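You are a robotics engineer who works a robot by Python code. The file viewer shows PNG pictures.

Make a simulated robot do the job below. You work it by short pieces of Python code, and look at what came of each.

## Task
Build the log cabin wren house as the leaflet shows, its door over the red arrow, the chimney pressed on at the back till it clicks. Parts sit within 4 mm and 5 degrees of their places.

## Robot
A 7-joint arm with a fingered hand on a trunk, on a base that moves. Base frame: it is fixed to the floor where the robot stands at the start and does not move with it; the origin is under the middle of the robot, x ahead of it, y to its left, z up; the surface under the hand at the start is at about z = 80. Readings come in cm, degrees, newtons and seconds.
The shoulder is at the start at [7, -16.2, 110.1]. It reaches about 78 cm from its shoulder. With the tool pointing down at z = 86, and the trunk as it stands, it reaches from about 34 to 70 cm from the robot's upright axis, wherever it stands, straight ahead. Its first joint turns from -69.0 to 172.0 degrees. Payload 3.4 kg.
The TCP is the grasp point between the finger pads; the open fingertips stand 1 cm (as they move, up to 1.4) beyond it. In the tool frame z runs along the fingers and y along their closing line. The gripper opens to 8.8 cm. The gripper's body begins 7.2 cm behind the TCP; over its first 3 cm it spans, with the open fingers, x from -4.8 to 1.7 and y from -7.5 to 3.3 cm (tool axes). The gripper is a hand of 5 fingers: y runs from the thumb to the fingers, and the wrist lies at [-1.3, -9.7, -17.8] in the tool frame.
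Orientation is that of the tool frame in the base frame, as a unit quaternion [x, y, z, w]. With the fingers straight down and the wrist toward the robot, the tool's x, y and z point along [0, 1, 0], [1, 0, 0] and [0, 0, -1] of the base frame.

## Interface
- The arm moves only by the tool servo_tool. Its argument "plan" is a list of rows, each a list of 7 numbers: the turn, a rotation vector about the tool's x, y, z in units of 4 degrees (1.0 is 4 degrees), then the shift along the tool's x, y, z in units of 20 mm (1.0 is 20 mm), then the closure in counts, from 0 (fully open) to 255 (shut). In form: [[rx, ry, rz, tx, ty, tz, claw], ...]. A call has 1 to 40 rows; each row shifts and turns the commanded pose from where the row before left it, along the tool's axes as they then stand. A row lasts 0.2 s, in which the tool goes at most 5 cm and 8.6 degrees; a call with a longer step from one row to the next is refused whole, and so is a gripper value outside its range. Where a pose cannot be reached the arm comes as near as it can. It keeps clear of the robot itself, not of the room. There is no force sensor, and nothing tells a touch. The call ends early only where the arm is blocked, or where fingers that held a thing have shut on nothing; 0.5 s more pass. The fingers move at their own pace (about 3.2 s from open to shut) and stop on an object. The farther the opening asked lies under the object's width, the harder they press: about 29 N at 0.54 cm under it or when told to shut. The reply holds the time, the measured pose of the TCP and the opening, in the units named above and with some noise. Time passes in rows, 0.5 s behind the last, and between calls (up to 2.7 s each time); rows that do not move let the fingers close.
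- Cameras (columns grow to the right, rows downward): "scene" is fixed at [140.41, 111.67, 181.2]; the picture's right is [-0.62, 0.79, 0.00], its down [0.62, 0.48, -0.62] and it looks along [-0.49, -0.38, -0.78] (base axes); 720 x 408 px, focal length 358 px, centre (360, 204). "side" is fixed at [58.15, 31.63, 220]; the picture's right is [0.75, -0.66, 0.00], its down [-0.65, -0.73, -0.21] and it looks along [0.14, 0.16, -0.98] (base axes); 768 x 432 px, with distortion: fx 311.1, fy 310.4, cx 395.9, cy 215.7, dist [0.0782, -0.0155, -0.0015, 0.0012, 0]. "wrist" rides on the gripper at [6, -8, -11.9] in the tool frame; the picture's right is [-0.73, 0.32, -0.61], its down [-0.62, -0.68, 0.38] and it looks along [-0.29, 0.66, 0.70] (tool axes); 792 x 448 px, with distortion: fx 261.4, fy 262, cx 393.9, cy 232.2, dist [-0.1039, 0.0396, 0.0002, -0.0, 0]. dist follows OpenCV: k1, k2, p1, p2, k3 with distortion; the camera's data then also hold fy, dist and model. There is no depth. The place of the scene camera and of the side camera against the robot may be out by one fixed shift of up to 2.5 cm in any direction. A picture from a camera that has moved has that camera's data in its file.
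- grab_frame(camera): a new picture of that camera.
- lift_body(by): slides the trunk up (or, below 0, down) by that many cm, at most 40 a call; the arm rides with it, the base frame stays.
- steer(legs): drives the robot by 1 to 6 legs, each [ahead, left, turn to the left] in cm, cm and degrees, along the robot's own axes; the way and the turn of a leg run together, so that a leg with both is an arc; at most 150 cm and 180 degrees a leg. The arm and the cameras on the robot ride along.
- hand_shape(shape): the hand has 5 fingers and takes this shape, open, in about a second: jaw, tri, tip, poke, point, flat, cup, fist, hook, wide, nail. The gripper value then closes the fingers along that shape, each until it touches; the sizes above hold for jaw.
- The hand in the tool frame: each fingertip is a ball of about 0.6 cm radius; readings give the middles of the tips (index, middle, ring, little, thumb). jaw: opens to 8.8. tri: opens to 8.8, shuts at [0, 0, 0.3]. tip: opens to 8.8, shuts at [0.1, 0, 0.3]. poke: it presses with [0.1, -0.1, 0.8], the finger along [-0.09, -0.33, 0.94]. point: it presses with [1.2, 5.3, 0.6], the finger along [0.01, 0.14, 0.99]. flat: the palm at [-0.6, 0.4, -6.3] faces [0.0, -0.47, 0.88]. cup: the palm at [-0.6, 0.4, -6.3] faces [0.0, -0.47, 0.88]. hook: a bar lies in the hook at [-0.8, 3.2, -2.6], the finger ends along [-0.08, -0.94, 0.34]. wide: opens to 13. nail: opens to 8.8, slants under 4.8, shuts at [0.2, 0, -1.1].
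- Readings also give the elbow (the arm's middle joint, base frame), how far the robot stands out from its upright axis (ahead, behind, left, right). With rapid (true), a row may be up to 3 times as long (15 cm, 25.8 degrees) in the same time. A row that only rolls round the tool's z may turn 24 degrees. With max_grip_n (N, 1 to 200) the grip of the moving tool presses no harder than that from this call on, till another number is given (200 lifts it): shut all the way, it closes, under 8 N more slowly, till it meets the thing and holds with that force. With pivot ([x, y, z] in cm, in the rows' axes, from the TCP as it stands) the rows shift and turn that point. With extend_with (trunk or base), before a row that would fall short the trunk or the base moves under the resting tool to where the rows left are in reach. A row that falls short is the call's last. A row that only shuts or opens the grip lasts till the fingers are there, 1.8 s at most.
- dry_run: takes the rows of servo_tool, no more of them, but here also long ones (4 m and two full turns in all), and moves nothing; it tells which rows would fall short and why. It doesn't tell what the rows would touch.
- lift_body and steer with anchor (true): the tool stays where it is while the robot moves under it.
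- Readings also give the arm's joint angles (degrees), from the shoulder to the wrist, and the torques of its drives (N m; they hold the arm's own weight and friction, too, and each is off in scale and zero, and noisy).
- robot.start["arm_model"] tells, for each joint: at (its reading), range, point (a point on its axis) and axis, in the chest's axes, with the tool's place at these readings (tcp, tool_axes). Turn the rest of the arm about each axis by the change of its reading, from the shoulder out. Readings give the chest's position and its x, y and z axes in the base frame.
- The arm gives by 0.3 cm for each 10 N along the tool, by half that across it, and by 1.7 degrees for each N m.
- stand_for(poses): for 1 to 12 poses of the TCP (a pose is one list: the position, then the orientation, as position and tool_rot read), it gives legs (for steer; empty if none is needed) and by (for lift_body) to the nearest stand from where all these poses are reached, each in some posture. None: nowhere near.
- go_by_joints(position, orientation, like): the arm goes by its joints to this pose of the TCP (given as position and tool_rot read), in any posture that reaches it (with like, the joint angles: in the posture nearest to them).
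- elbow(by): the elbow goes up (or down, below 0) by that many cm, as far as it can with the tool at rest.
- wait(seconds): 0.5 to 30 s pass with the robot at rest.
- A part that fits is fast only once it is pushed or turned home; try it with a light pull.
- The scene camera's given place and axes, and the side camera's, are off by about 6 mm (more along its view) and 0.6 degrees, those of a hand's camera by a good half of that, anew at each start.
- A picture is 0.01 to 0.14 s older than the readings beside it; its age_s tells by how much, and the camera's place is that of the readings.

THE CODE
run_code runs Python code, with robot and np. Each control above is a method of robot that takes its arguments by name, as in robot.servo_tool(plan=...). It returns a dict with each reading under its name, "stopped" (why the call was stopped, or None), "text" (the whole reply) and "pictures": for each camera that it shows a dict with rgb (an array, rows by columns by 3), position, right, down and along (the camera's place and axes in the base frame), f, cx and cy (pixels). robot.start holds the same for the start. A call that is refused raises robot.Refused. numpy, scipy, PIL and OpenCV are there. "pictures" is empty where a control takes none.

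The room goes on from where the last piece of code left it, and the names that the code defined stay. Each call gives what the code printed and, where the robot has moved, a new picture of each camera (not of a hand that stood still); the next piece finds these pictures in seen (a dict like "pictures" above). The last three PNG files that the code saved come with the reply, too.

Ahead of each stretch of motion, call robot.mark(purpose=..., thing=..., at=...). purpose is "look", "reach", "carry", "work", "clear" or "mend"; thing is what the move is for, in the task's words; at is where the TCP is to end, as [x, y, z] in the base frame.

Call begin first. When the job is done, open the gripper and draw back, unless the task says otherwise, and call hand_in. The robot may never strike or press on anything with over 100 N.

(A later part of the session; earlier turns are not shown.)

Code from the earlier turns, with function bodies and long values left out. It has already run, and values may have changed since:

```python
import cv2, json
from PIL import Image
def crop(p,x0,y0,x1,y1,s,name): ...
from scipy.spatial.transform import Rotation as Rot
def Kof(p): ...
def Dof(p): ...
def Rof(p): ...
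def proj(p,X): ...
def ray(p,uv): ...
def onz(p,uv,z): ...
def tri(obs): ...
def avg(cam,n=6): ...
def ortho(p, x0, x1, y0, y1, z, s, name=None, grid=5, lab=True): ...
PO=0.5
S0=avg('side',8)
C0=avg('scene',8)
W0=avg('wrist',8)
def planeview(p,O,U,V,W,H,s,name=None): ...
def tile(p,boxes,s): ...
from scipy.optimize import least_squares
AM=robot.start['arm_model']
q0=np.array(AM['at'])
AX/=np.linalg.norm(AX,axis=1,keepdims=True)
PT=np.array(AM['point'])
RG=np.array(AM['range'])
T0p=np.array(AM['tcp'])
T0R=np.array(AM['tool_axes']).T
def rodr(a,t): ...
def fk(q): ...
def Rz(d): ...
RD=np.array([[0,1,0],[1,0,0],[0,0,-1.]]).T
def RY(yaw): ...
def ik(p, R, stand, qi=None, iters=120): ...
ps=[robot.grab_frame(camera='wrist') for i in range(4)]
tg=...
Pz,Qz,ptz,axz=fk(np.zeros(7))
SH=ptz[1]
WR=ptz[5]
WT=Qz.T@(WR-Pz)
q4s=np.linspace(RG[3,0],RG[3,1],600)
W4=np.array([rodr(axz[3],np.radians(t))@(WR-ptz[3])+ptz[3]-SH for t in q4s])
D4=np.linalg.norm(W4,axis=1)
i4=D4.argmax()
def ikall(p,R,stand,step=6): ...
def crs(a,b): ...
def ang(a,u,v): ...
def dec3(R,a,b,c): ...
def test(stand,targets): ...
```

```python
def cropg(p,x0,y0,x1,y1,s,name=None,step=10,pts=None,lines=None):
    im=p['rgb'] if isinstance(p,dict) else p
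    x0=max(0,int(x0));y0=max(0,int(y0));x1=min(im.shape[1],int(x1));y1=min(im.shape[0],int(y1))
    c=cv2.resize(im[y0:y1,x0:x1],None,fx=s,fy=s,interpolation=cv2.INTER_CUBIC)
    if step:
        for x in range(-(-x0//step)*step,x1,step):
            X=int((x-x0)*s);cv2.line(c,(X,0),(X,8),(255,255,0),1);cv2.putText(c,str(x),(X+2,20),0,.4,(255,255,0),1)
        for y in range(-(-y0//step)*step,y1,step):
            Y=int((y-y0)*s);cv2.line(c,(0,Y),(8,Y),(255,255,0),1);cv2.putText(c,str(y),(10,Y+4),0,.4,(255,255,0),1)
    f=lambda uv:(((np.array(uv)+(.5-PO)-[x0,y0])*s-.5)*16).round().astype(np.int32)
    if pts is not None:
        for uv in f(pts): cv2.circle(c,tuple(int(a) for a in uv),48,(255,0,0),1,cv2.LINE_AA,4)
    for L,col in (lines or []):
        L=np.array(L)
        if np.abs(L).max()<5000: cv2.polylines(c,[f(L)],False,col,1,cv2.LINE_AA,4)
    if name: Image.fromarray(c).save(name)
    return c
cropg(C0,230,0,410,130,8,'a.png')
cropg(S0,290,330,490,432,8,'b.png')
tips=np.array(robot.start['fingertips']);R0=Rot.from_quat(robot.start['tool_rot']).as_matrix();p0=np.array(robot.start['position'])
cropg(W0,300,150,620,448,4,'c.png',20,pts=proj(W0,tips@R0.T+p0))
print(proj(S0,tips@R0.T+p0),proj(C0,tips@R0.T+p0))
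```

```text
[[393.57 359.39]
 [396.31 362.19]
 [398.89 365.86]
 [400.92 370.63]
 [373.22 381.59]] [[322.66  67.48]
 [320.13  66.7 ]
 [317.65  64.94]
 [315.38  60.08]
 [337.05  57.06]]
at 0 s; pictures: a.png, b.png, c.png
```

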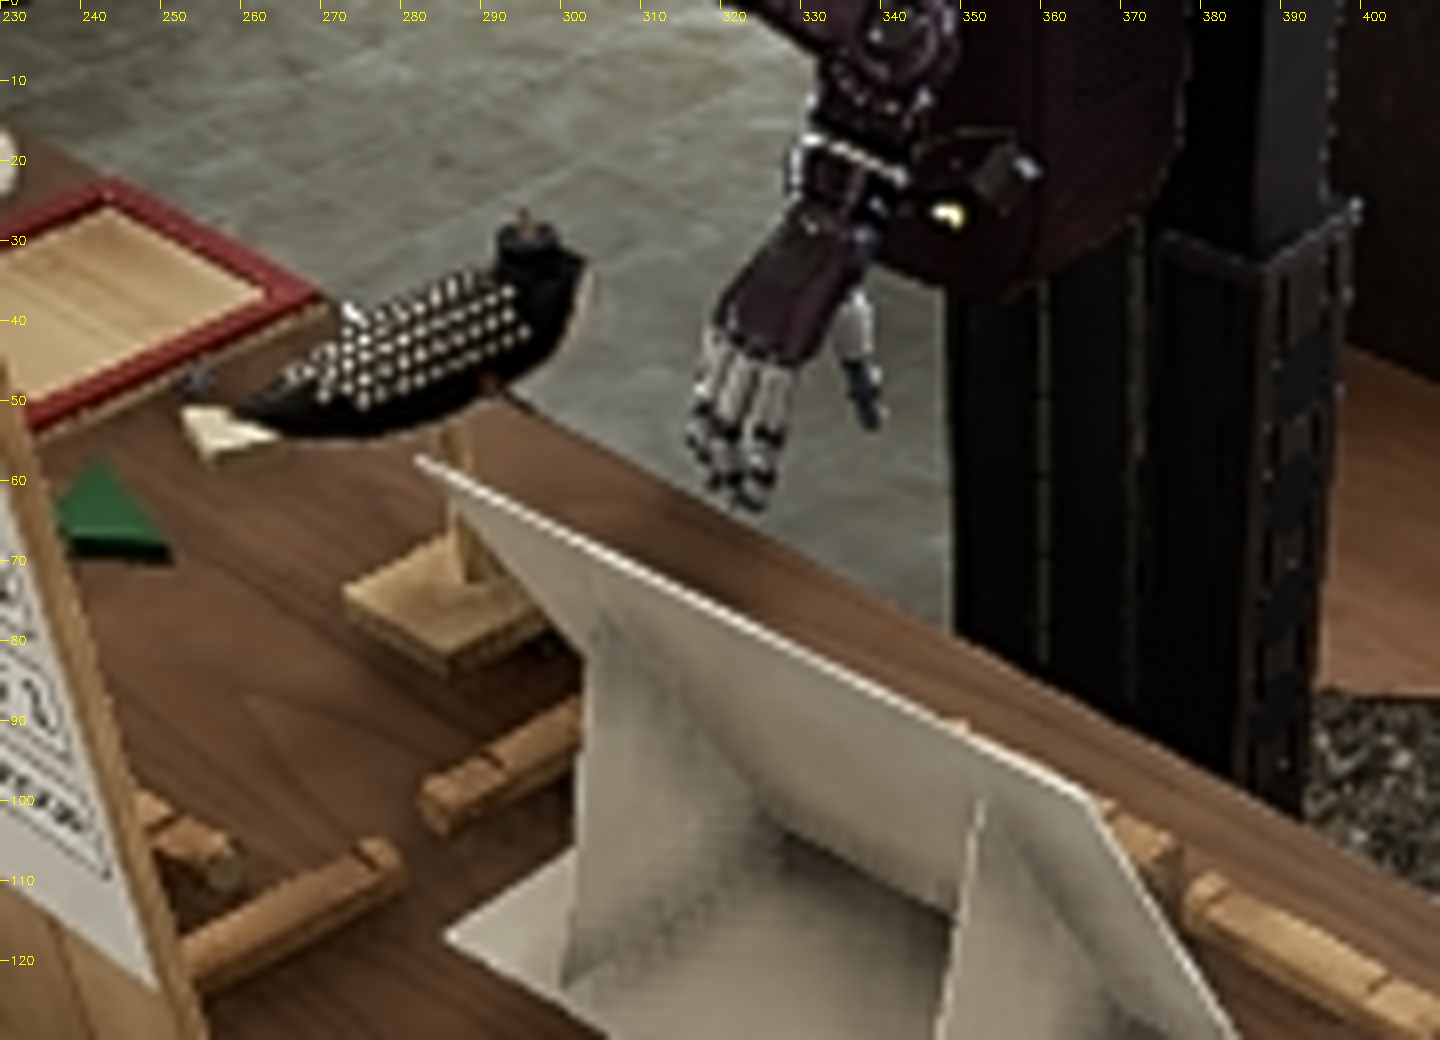

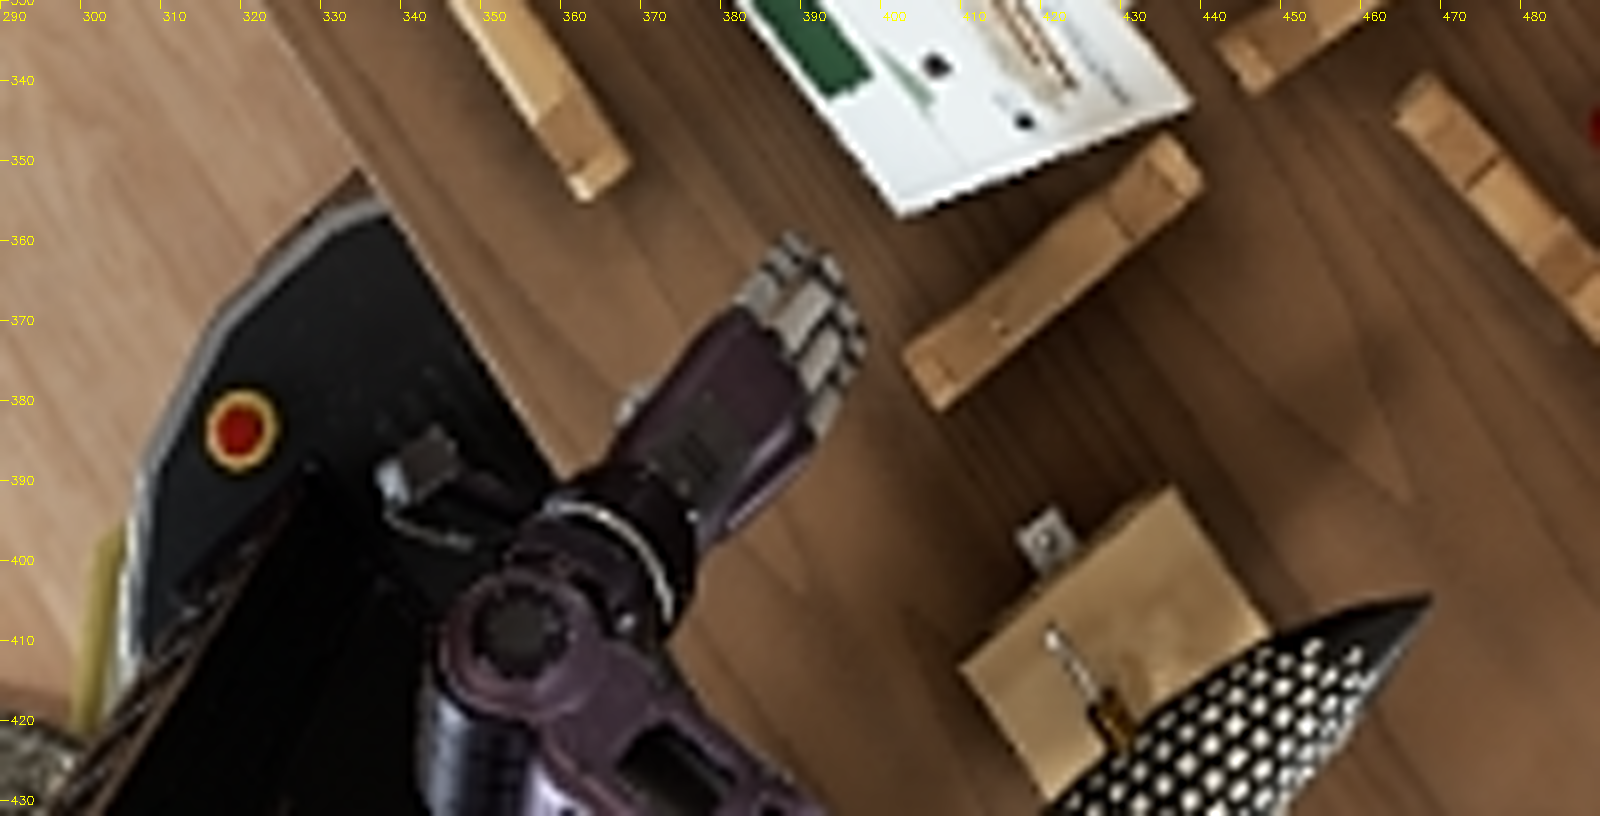

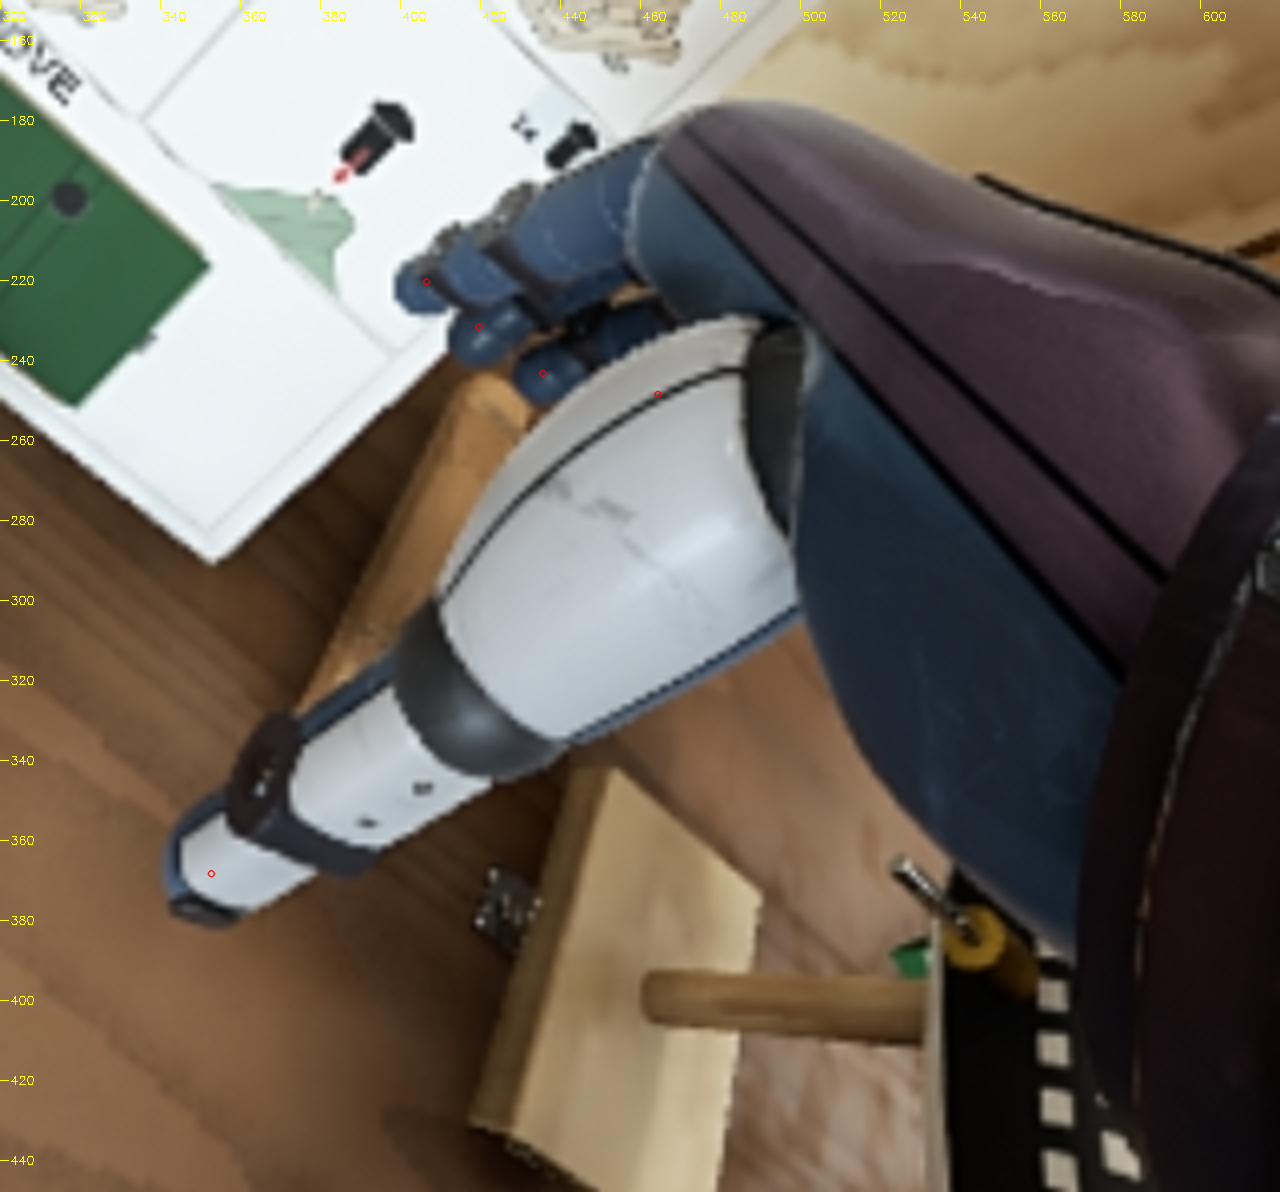

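```python
def sheet(p,uvs,h=10,s=12,name=None,cols=6,marks=None):
    ims=[]
    im=cv2.copyMakeBorder(p['rgb'],40,40,40,40,cv2.BORDER_CONSTANT)
    for i,(u,v) in enumerate(uvs):
        g=(np.arange(2*h*s)+.5)/s-h
        mx,my=np.meshgrid(g+u-PO+40,g+v-PO+40)
        c=cv2.remap(im,mx.astype(np.float32),my.astype(np.float32),cv2.INTER_CUBIC)
        m=h*s
        for a,b in [((m-14,m),(m-5,m)),((m+5,m),(m+14,m)),((m,m-14),(m,m-5)),((m,m+5),(m,m+14))]: cv2.line(c,a,b,(255,0,0),1)
        cv2.putText(c,str(i),(3,14),0,.5,(255,255,0),1);c[:,-1]=0;c[-1]=0;ims.append(c)
    while len(ims)%cols: ims.append(ims[0]*0)
    o=np.vstack([np.hstack(ims[i:i+cols]) for i in range(0,len(ims),cols)])
    if name: Image.fromarray(o).save(name)
    return o
sa=lambda x,y:(220+x/4,90+y/4);ca=lambda x,y:(220+x/4,30+y/4)
# side, scene, wrist, on table
CP=[(sa(41,406),ca(1306,630),None,0),
(sa(194,601),ca(1021,481),None,None),(sa(346,496),ca(905,582),None,None),(sa(457,651),ca(724,476),None,None),(sa(303,761),ca(843,379),None,None),
(sa(620,632),ca(554,522),None,.2),(sa(869,938),(285.6,117),None,.2),
((439,343),(282,57.3),(544,113),None),(sa(567,627),ca(585,275),None,None),
(sa(773,92),ca(447,836),None,None),(sa(985,457),ca(121,461),None,None),
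(sa(964,498),ca(152,699),None,.2),(sa(648,265),ca(613,909),None,.3),
(sa(489,491),ca(739,606),None,None),(sa(910,227),ca(221,1013),None,None),
(sa(543,353),ca(729,776),None,None),(sa(409,210),ca(991,926),None,None),(sa(286,314),ca(1090,769),None,None),
((436.5,390.8),(285.8,81.5),(454,341),None),((468.8,404.5),(259,51.5),None,None),((421,408.5),(296.5,51.5),(524.5,365.5),None),
((402.5,357),None,(353,290.7),.3),((409.8,413.3),None,(427,434),None),(None,(272.7,73.8),(490.5,373.5),None)]
sheet(S0,[c[0] or (0,0) for c in CP],name='a.png');sheet(C0,[c[1] or (0,0) for c in CP],name='b.png')
def adj(p,d):
    q=dict(p);R=Rot.from_rotvec(np.radians(d[3:6])).as_matrix()
    U,_,Vt=np.linalg.svd(Rof(p));M=U@Vt
    q['position']=np.array(p['position'])+d[:3];q['right'],q['down'],q['along']=M@R.T
    return q
def resid(x):
    cams=[adj(S0,x[0:6]+np.r_[x[18:21],0,0,0]),adj(C0,x[6:12]+np.r_[x[18:21],0,0,0]),adj(W0,x[12:18])];zt=x[21]
    X=x[22:].reshape(-1,3);r=[x[0:12]/.5,x[12:18]/.25,x[18:21]/1.5,[(zt-80)/.4]]
    for c,P in zip(CP,X):
        for k in range(3):
            if c[k]: r.append((proj(cams[k],P)[0]-c[k])/.5)
        if c[3] is not None: r.append([(P[2]-zt-c[3])/.15])
    T=tips@R0.T+p0
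    r.append((proj(cams[1],T[[0,4]])-[(324.3,62.5),(338.8,52.3)]).ravel()/.7)
    r.append((proj(cams[2],T[[0,1,2,4]])-[(405.5,221.5),(419.5,234.5),(435.5,244),(352.5,369)]).ravel()/1.)
    return np.concatenate(r)
X0=[tri([(p,c[k]) for k,p in enumerate((S0,C0,W0)) if c[k]])[0] for c in CP]
s=least_squares(resid,np.r_[np.zeros(21),80,np.ravel(X0)],loss='soft_l1')
x=s.x;print(x[:6],x[6:12],x[12:18],x[18:22],s.cost);print(x[22:].reshape(-1,3))
dS=x[0:6]+np.r_[x[18:21],0,0,0];dC=x[6:12]+np.r_[x[18:21],0,0,0]
S1=adj(S0,dS);C1=adj(C0,dC)
ortho(S1,15,90,-35,55,82,17,'c.png',5)
```

```text
[-0.03  0.   -0.   -0.18 -0.15  0.09] [ 0.13 -0.04 -0.1   0.18 -0.09  0.01] [-0.    0.04  0.11  0.05 -0.01  0.05] [ 1.07 -0.29 -1.09 80.18] 7.772560699083131
[[ 30.73 111.92  80.17]
 [ 30.19  82.35  81.18]
 [ 50.01  80.44  81.93]
 [ 48.22  58.89  81.51]
 [ 28.67  60.59  82.02]
 [ 62.95  48.84  80.38]
 [ 61.68   7.1   80.38]
 [ 57.64   6.99 106.37]
 [ 58.93  49.04 106.69]
 [108.5   76.54 106.02]
 [ 98.46  35.46 106.22]
 [102.27  34.6   80.37]
 [ 93.99  79.5   80.5 ]
 [ 62.39  70.18  82.34]
 [119.77  62.33  81.92]
 [ 77.58  79.45  80.45]
 [ 76.97 103.65  80.61]
 [ 57.96 103.06  80.33]
 [ 44.44 -10.05  82.34]
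 [ 51.83 -15.18  98.73]
 [ 38.4   -6.13  96.1 ]
 [ 42.48   7.44  80.5 ]
 [ 31.61  -8.75  82.35]
 [ 43.63 -19.75  82.25]]
at 0 s; pictures: a.png, b.png, c.png
```

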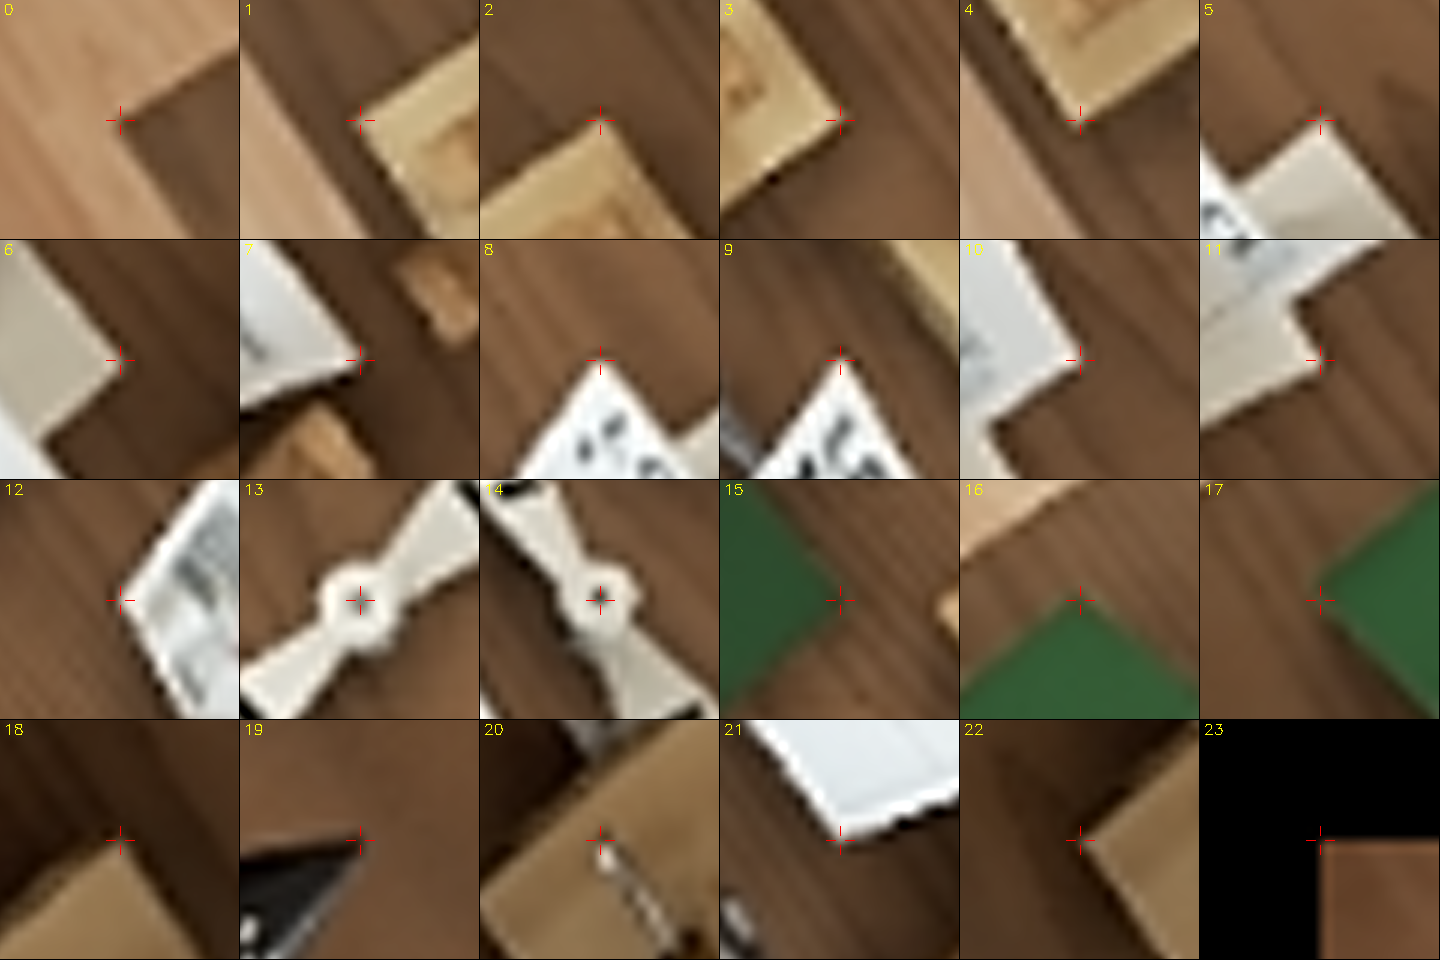

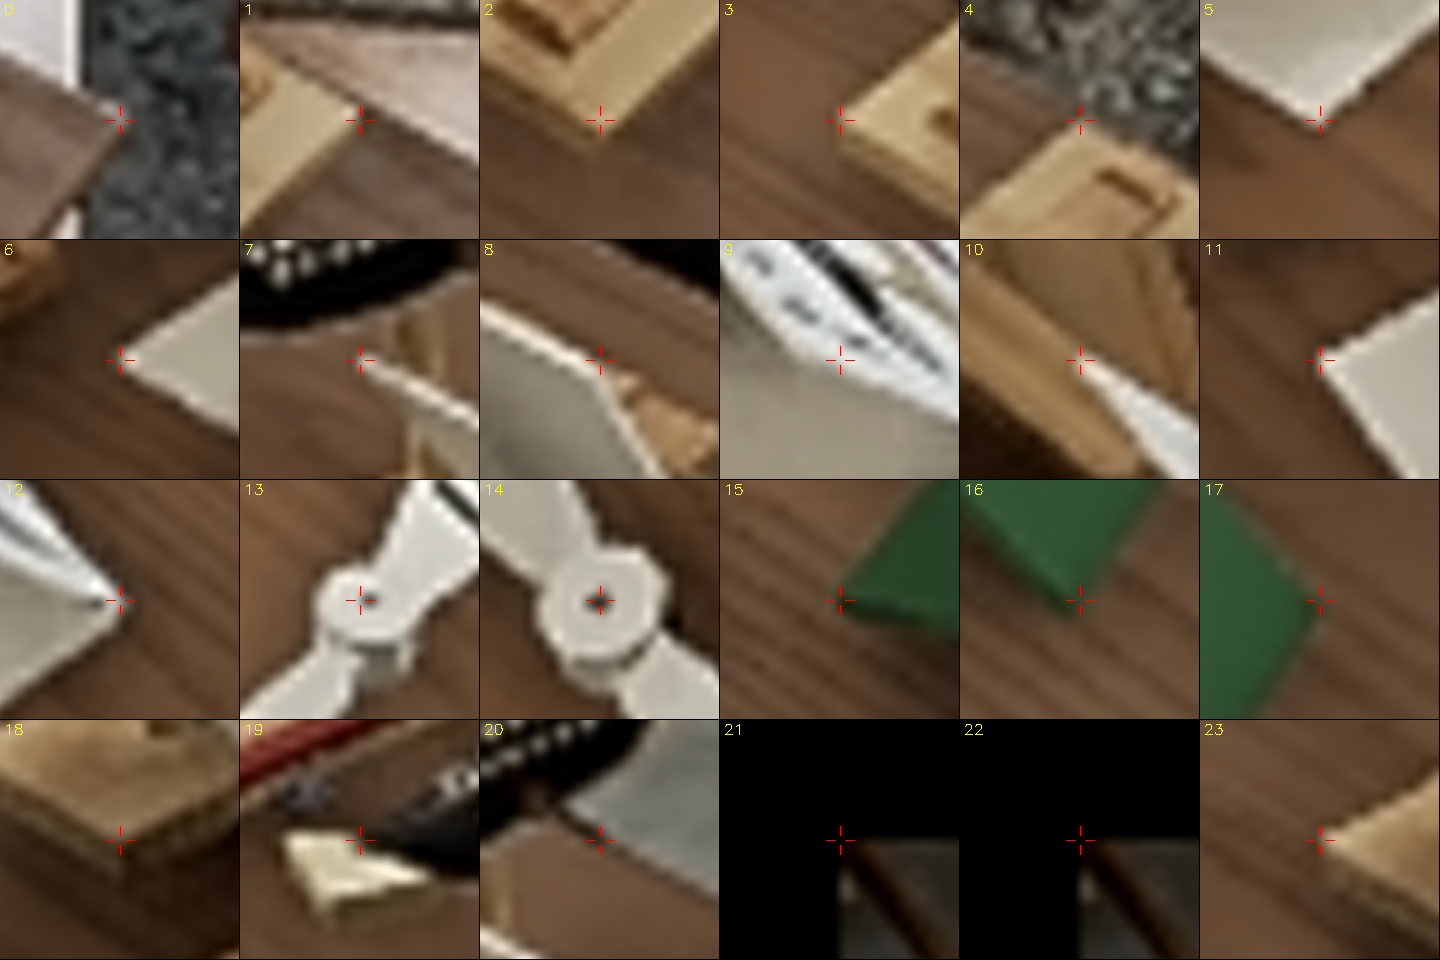

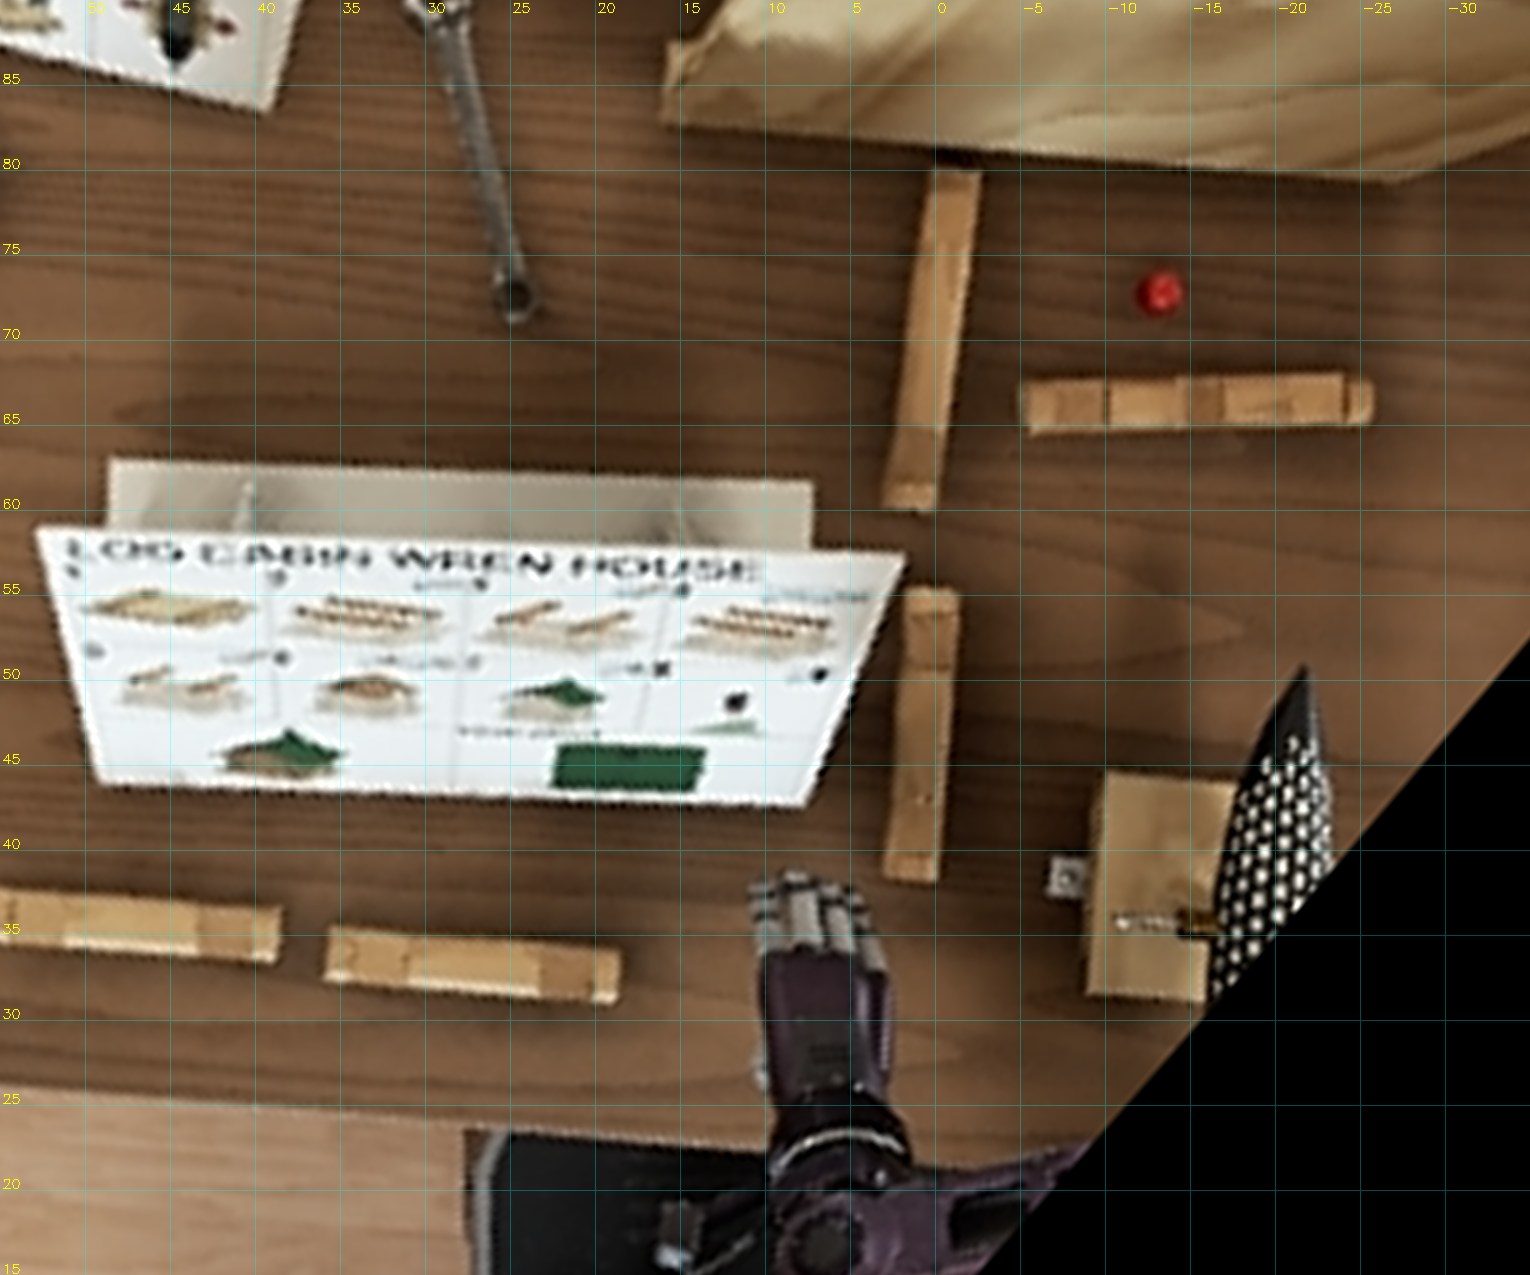

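```python
def pose(p,yaw): return [float(a) for a in p]+[float(a) for a in Rot.from_matrix(RY(yaw) if np.isscalar(yaw) else yaw).as_quat()]
for n,p,yaw in [('D',(69.6,.1,81.5),82.6),('E',(66.3,-15.4,81.5),1.5),('C',(46.8,.7,81.5),86),('G1',(80.5,66,85),-4),('G',(91,90,81.5),-75),('H',(137,65,81.5),176),('house',(39,71,85),86),('far',(85,20,82),86),('far2',(75,-20,82),86)]:
    r=robot.stand_for(poses=[pose(p,yaw),pose(np.add(p,(0,0,10)),yaw)]);print(n,r['text'])
for uv in [(348.5,60),(386,60),(397,40),(355,37),(295.5,26),(303,35)]:
    print(uv,[onz(C1,uv,z)[0].round(0).tolist() for z in (60,70,80,90,100,105,110)])
ortho(S1,20,120,45,120,82,14,'a.png',5);ortho(C1,20,120,45,120,82,14,'b.png',5)
```

```text
D legs: [[22.5, 0.0, 0.0]]
by: 0.0
E legs: [[7.5, 0.0, 0.0]]
by: 0.0
C legs: []
by: 0.0
G1 legs: [[22.5, 67.5, 0.0]]
by: 0.0
G legs: [[67.5, 120.0, 0.0], [0.0, 0.0, -60.0]]
by: 0.0
H legs: [[120.0, 120.0, 0.0], [0.0, 0.0, -15.0]]
by: 0.0
house legs: [[7.5, 45.0, 0.0]]
by: 0.0
far legs: None
by: None
far2 legs: [[22.5, 0.0, 0.0]]
by: 0.0
(348.5, 60) [[-19.0, -24.0, 60.0], [-5.0, -13.0, 70.0], [8.0, -1.0, 80.0], [21.0, 10.0, 90.0], [35.0, 21.0, 100.0], [41.0, 27.0, 105.0], [48.0, 32.0, 110.0]]
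(386, 60) [[-33.0, -5.0, 60.0], [-19.0, 4.0, 70.0], [-4.0, 14.0, 80.0], [10.0, 24.0, 90.0], [25.0, 33.0, 100.0], [32.0, 38.0, 105.0], [40.0, 43.0, 110.0]]
(397, 40) [[-58.0, -14.0, 60.0], [-42.0, -4.0, 70.0], [-25.0, 7.0, 80.0], [-8.0, 17.0, 90.0], [8.0, 28.0, 100.0], [17.0, 33.0, 105.0], [25.0, 38.0, 110.0]]
(355, 37) [[-44.0, -39.0, 60.0], [-29.0, -26.0, 70.0], [-13.0, -14.0, 80.0], [2.0, -1.0, 90.0], [18.0, 11.0, 100.0], [26.0, 17.0, 105.0], [33.0, 24.0, 110.0]]
(295.5, 26) [[-30.0, -81.0, 60.0], [-16.0, -65.0, 70.0], [-2.0, -49.0, 80.0], [13.0, -33.0, 90.0], [27.0, -17.0, 100.0], [34.0, -9.0, 105.0], [41.0, -1.0, 110.0]]
(303, 35) [[-24.0, -68.0, 60.0], [-10.0, -53.0, 70.0], [3.0, -38.0, 80.0], [17.0, -23.0, 90.0], [31.0, -8.0, 100.0], [38.0, -1.0, 105.0], [45.0, 7.0, 110.0]]
at 0 s; pictures: scene, wrist, side, a.png, b.png
```

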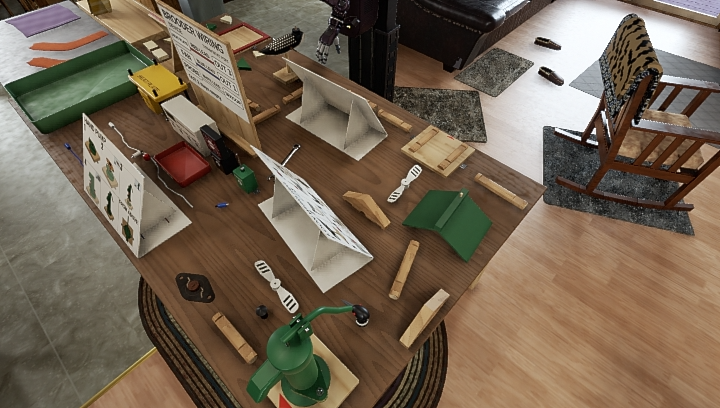

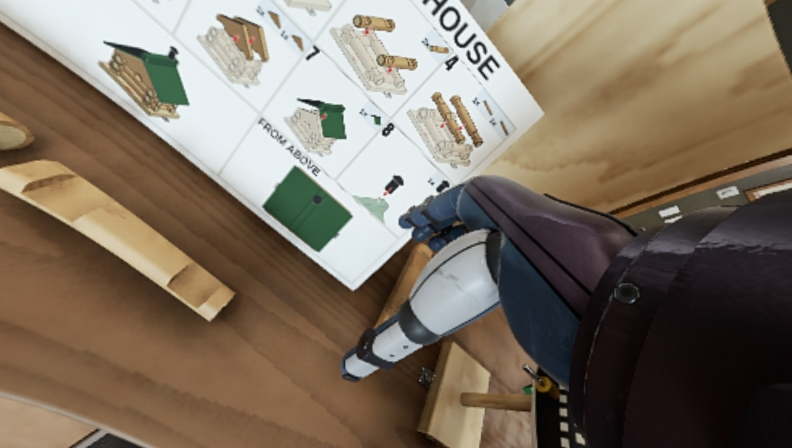

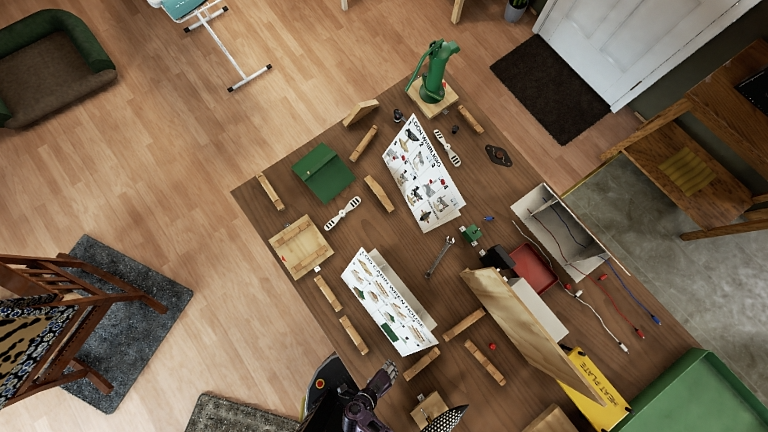

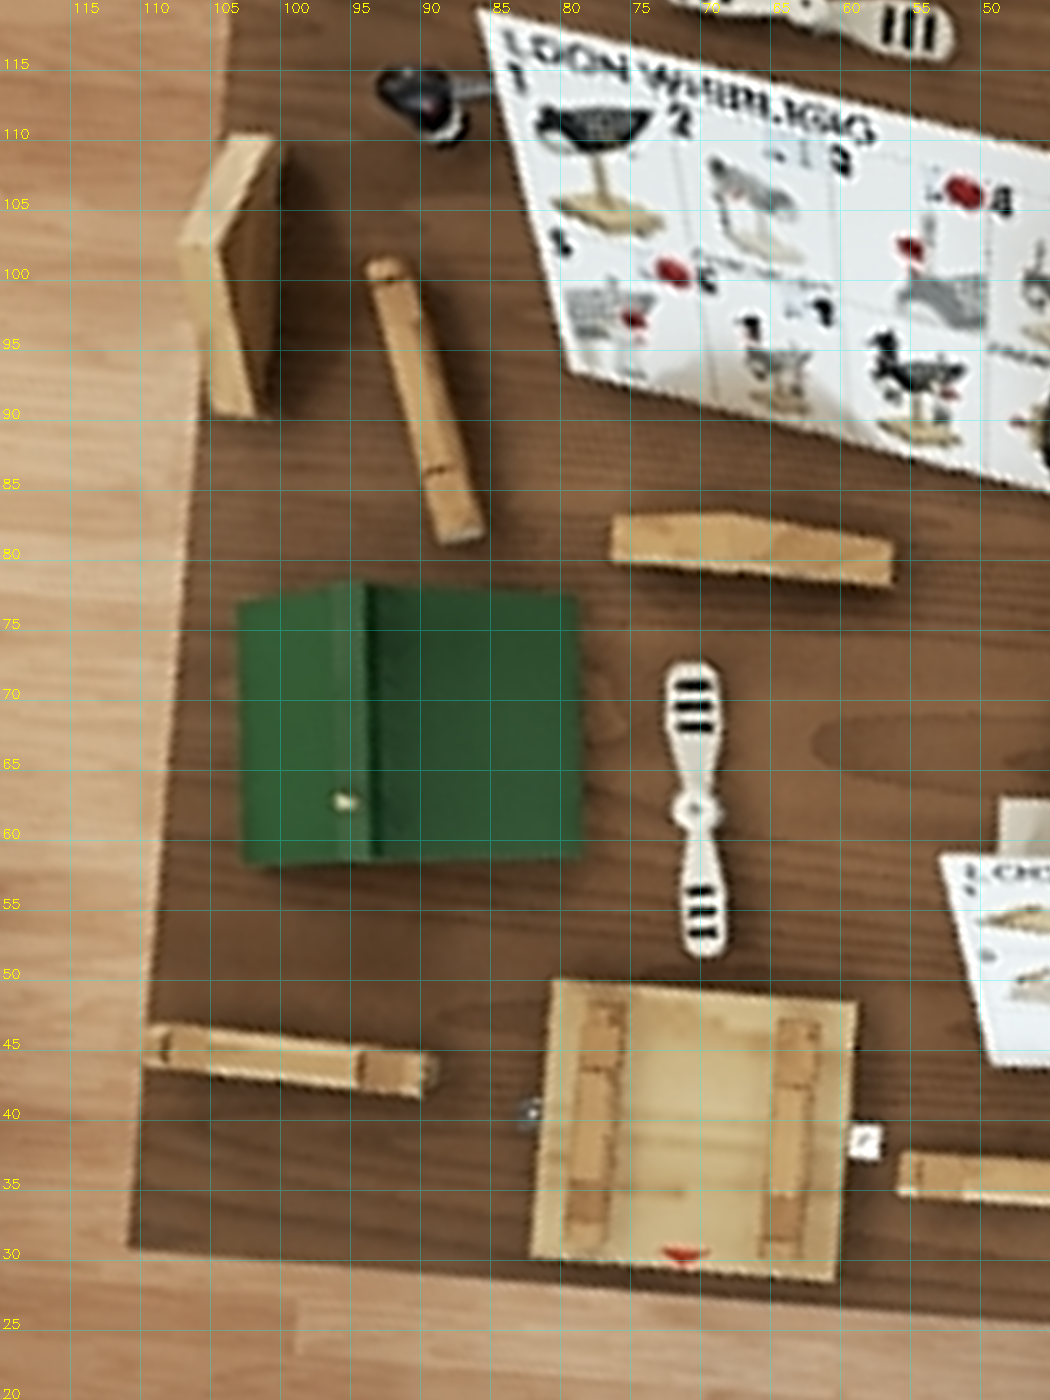

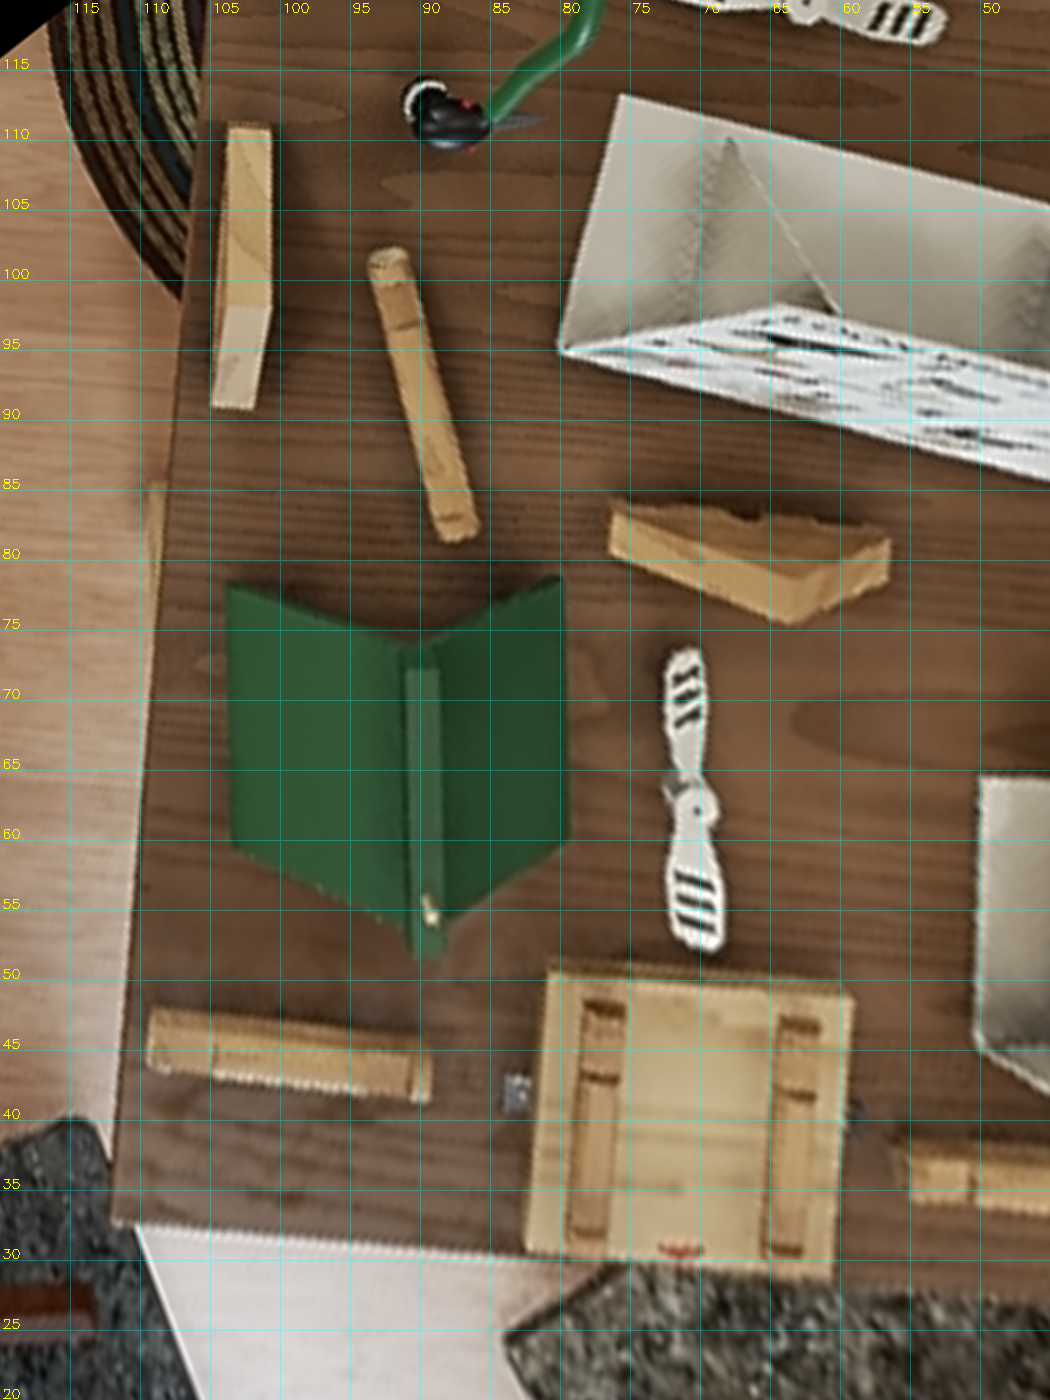

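```python
def world(q,stand):
    P,Q,pts,axs=fk(q);Rc=Rz(stand[2]);o=np.array([stand[0],stand[1],stand[3]])
    return Rc@P+o,Rc@Q,pts@Rc.T+o
def sweep(qa,qb,stand,verbose=False):
    A=world(qa,stand)[0];B=world(qb,stand)[0];dev=0;zs=[]
    for t in np.linspace(0,1,13):
        P,Q,W=world(qa+(qb-qa)*t,stand);u=np.clip((P-A)@(B-A)/((B-A)@(B-A)),0,1);dev=max(dev,np.linalg.norm(P-A-u*(B-A)));zs.append(P[2])
        if verbose: print(P.round(0),'cam',(P+Q@[6,-8,-11.9]).round(0),'wr',W[5].round(0),'el',W[3].round(0))
    return round(dev,1),round(min(zs),1)
st=(0,0,0,120)
for tgt in [(52,-8,112),(52,-8,108),(50,0,112),(45,5,115),(50,-8,120)]:
    for a in ikall(tgt,RY(82.6),st,12):
        if a[2][5]<0 and a[0]>10 and a[2][1]<90: print(tgt,a[1],a[2].round(0),'%.0f'%a[0],sweep(q0,a[2],st))
test((14,8,0,120),[('Dup',(67,0,110),82.6),('Dh',(69.6,0,90),82.6),('D',(69.6,0,81.5),82.6)])
test((17,8,0,120),[('Dup',(67,0,110),82.6),('Dh',(69.6,0,90),82.6),('D',(69.6,0,81.5),82.6)])
```

```text
(52, -8, 112) 96 [107.  40. -98.  84. 127. -66. -43.] 15 (np.float64(27.0), np.float64(107.3))
(52, -8, 112) 108 [ 117.   38. -114.   84.  139.  -59.  -50.] 22 (np.float64(24.7), np.float64(107.0))
(52, -8, 112) 120 [ 124.   34. -128.   84.  152.  -54.  -58.] 12 (np.float64(22.6), np.float64(106.7))
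(52, -8, 108) 84 [ 92.  41. -82.  87. 114. -70. -39.] 11 (np.float64(28.6), np.float64(107.5))
(52, -8, 108) 96 [103.  41. -98.  87. 124. -62. -44.] 19 (np.float64(26.1), np.float64(107.2))
(52, -8, 108) 108 [ 112.   39. -114.   87.  136.  -55.  -50.] 26 (np.float64(23.8), np.float64(106.8))
(52, -8, 108) 120 [ 120.   35. -128.   87.  149.  -50.  -59.] 15 (np.float64(21.6), np.float64(106.5))
(50, 0, 112) 84 [ 97.  32. -81.  90. 111. -69. -25.] 12 (np.float64(27.8), np.float64(107.4))
(50, 0, 112) 96 [106.  32. -95.  90. 121. -61. -29.] 20 (np.float64(25.3), np.float64(107.2))
(50, 0, 112) 108 [ 115.   31. -109.   90.  132.  -53.  -36.] 28 (np.float64(22.9), np.float64(106.9))
(50, 0, 112) 120 [ 123.   27. -122.   90.  146.  -47.  -45.] 18 (np.float64(20.8), np.float64(106.6))
(45, 5, 115) 84 [100.  28. -78.  98. 107. -69. -10.] 12 (np.float64(27.2), np.float64(107.4))
(45, 5, 115) 96 [109.  28. -91.  98. 116. -60. -14.] 21 (np.float64(24.4), np.float64(107.2))
(45, 5, 115) 108 [ 119.   27. -104.   98.  127.  -51.  -20.] 30 (np.float64(21.8), np.float64(107.0))
(45, 5, 115) 120 [ 127.   24. -116.   98.  140.  -44.  -29.] 24 (np.float64(19.7), np.float64(106.7))
(50, -8, 120) 108 [ 127.   37. -114.   83.  144.  -67.  -47.] 14 (np.float64(25.2), np.float64(107.4))
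stand (14, 8, 0, 120)
  Dup      [ 117.   35. -120.   82.  -36.   56.  125.] marg 25 sw 114 (72..138) elbow [ 45. -24. 131.]
  Dup      [ 113.   37. -113.   82.  138.  -58.  -51.] marg 23 sw 108 (72..126) elbow [ 45. -25. 129.]
  Dh       [  87.   32. -111.   69.  -48.   46.  114.] marg 35 sw 108 (-138..138) elbow [ 48. -22. 117.]
  Dh       [  87.   32. -111.   69.  132.  -46.  -66.] marg 32 sw 108 (-138..126) elbow [ 48. -22. 117.]
  D        [  75.   26. -109.   57.  -45.   44.  103.] marg 37 sw 108 (-144..144) elbow [ 49. -19. 112.]
  D        [  72.   27. -103.   57.  128.  -46.  -74.] marg 35 sw 102 (-144..126) elbow [ 48. -20. 111.]
stand (17, 8, 0, 120)
  Dup      [ 116.   41. -115.   92.  -44.   55.  133.] marg 26 sw 108 (72..132) elbow [ 47. -26. 130.]
  Dup      [ 116.   41. -115.   92.  136.  -55.  -47.] marg 26 sw 108 (72..126) elbow [ 47. -26. 130.]
  Dh       [  84.   38. -105.   80.  -60.   45.  124.] marg 36 sw 102 (-138..138) elbow [ 50. -25. 116.]
  Dh       [  84.   38. -105.   80.  120.  -45.  -56.] marg 36 sw 102 (-138..132) elbow [ 50. -25. 116.]
  D        [  72.   33. -103.   69.  -59.   41.  113.] marg 40 sw 102 (-138..138) elbow [ 50. -23. 111.]
  D        [  72.   33. -103.   69.  121.  -41.  -67.] marg 40 sw 102 (-138..126) elbow [ 50. -23. 111.]
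at 0 s; pictures: none, as the robot has not moved
```

```python
st=(0,0,0,122)
for tgt in [(49,-2,112),(48,0,112)]:
    for a in ikall(tgt,RY(82.6),st,6):
        if a[2][5]<0 and a[0]>10 and a[2][1]<90 and a[1]>110: print(tgt,a[1],a[2].round(0),'%.0f'%a[0],sweep(q0,a[2],st))
qf=[a for a in ikall((48,0,112),RY(82.6),st,6) if a[2][5]<0 and a[1]==126 and a[2][1]<90][0][2]
sweep(q0,qf,st,True)
from scipy.interpolate import PchipInterpolator
from scipy.spatial.transform import Slerp
LAST={'r':robot.start};CL=[0]
def note(r,show=True):
    LAST['r']=r
    if show:
        R=Rot.from_quat(r['tool_rot']).as_matrix()
        print('t',r['time'],'stop',r['stopped'],'pos',r['position'],'yaw %.2f'%yawof(R),'ztilt',np.degrees(R[:2,2]).round(2),'w',r['gripper_width'],'\n   q',r['joint angles'],'tq',r['joint torques'],'\n   elbow',r['elbow'],'base',r['robot x, y, heading'],'chest',r['chest position'])
    return r
def yawof(R): return np.degrees(np.arctan2(R[1,1],R[0,1]))
def cur():
    r=LAST['r'];return np.array(r['position'],float),Rot.from_quat(r['tool_rot']).as_matrix()
def stand():
    r=LAST['r'];c=r['chest position'];a=r['chest axes'][0];return (c[0],c[1],np.degrees(np.arctan2(a[1],a[0])),c[2])
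def path(wps,v=3.0,w=7.0,claw=None,start=None,rnd=2.5,acc=0.9,vend=0.35):
    # wps: list of (pos, R or yaw); rounded corners, eased speed; v cm/row, w deg/row
    p,R=start or cur();Ps=[p];Rs=[R]
    for a,b in wps:
        Ps.append(np.array(a,float));Rs.append(Rs[-1] if b is None else RY(b) if np.isscalar(b) else b)
    Ps=np.array(Ps);rs=Rot.from_matrix(Rs)
    L=np.maximum(np.maximum(np.linalg.norm(np.diff(Ps,axis=0),axis=1),np.degrees((rs[:-1].inv()*rs[1:]).magnitude())*v/w),1e-4)
    S=np.r_[0,np.cumsum(L)];sl=Slerp(S,rs)
    g=np.linspace(0,S[-1],400);sp=np.minimum(v,np.minimum(np.sqrt(2*acc*g+vend**2),np.sqrt(2*acc*(S[-1]-g)+vend**2)))
    T=np.r_[0,np.cumsum(np.diff(g)/((sp[1:]+sp[:-1])/2))];n=int(np.ceil(T[-1]))
    ss=np.interp(np.linspace(0,T[-1],n+1),T,g)
    def P(s):
        h=min(rnd,s,S[-1]-s);u=np.linspace(s-h,s+h,15)
        return np.array([np.interp(u,S,Ps[:,k]).mean() for k in range(3)])
    c0=CL[0];c1=c0 if claw is None else claw;rows=[];pp=p;RR=R;tr=[]
    for i,s in enumerate(ss[1:]):
        pn=P(s);Rn=sl(min(s,S[-1])).as_matrix()
        c=c0+np.clip(c1-c0,-16*(i+1),16*(i+1)) if i<n-1 else c1
        rows.append([float(a) for a in np.r_[np.degrees(Rot.from_matrix(RR.T@Rn).as_rotvec())/4,RR.T@(pn-pp)/2,c]]);pp=pn;RR=Rn;tr.append((pn,Rn))
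    return rows,tr
CMD={'p':None}
def move(wps,dry=False,grip=None,**kw):
    if 'start' not in kw and CMD['p'] is not None: kw['start']=CMD['p']
    rows,tr=path(wps,**kw)
    if dry:
        print(len(rows),robot.dry_run(plan=rows[:40])['text']);return
    for i in range(0,len(rows),40):
        r=robot.servo_tool(plan=rows[i:i+40],**({} if grip is None else {'max_grip_n':grip}))
        if r['stopped']: print(r['text']);break
    CL[0]=rows[-1][6];CMD['p']=None if r['stopped'] else tr[-1]
    return note(r)
def drive(goals,**kw):
    # goals: list of (x,y,heading) in the base frame; a leg with a turn is an arc
    x,y,h,_=stand();legs=[]
    for X,Y,H in goals:
        d=Rz(-h)[:2,:2]@[X-x,Y-y];t=(H-h+180)%360-180;a=np.radians(t)
        if abs(a)>1e-4:
            V=np.array([[np.sin(a),-(1-np.cos(a))],[1-np.cos(a),np.sin(a)]])/a;d=np.linalg.solve(V,d)
        legs.append([round(float(d[0]),1),round(float(d[1]),1),round(float(t),1)]);x,y,h=X,Y,H
    print('legs',legs);CMD['p']=None
    return note(robot.steer(legs=legs,**kw))
```

```text
(49, -2, 112) 114 [ 119.   33. -118.   95.  137.  -47.  -41.] 27 (np.float64(20.6), np.float64(108.6))
(49, -2, 112) 120 [ 123.   31. -124.   95.  144.  -44.  -46.] 20 (np.float64(19.5), np.float64(108.5))
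(49, -2, 112) 126 [ 127.   29. -130.   95.  152.  -42.  -52.] 12 (np.float64(18.6), np.float64(108.3))
(48, 0, 112) 114 [ 119.   31. -116.   97.  134.  -46.  -36.] 30 (np.float64(19.9), np.float64(108.6))
(48, 0, 112) 120 [ 123.   29. -123.   97.  142.  -42.  -41.] 22 (np.float64(18.9), np.float64(108.5))
(48, 0, 112) 126 [ 127.   27. -129.   97.  150.  -40.  -47.] 14 (np.float64(17.9), np.float64(108.3))
[ 35.  12. 110.] cam [ 27.  18. 122.] wr [ 25.  11. 128.] el [ 32. -12. 139.]
[ 30.  11. 108.] cam [ 28.  17. 122.] wr [ 28.  10. 128.] el [ 33. -13. 139.]
[ 26.  12. 109.] cam [ 30.  17. 123.] wr [ 30.   9. 129.] el [ 33. -15. 139.]
[ 24.  15. 112.] cam [ 33.  16. 124.] wr [ 32.   8. 129.] el [ 33. -16. 139.]
[ 25.  19. 116.] cam [ 37.  15. 125.] wr [ 34.   7. 129.] el [ 33. -17. 139.]
[ 29.  22. 120.] cam [ 41.  12. 125.] wr [ 36.   5. 129.] el [ 33. -19. 139.]
[ 36.  23. 123.] cam [ 44.   9. 124.] wr [ 38.   4. 130.] el [ 33. -20. 139.]
[ 44.  21. 123.] cam [ 46.   5. 123.] wr [ 40.   2. 130.] el [ 32. -21. 139.]
[ 51.  16. 122.] cam [ 47.   1. 122.] wr [ 42.  -0. 130.] el [ 32. -23. 139.]
[ 54.  11. 119.] cam [ 46.  -2. 121.] wr [ 44.  -2. 130.] el [ 32. -24. 138.]
[ 55.   6. 115.] cam [ 44.  -4. 121.] wr [ 45.  -5. 130.] el [ 32. -25. 138.]
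[ 52.   2. 112.] cam [ 42.  -6. 122.] wr [ 47.  -7. 130.] el [ 31. -27. 138.]
[ 48.   0. 112.] cam [ 41.  -7. 124.] wr [ 48. -10. 130.] el [ 31. -28. 138.]
at 0 s; pictures: none, as the robot has not moved
```

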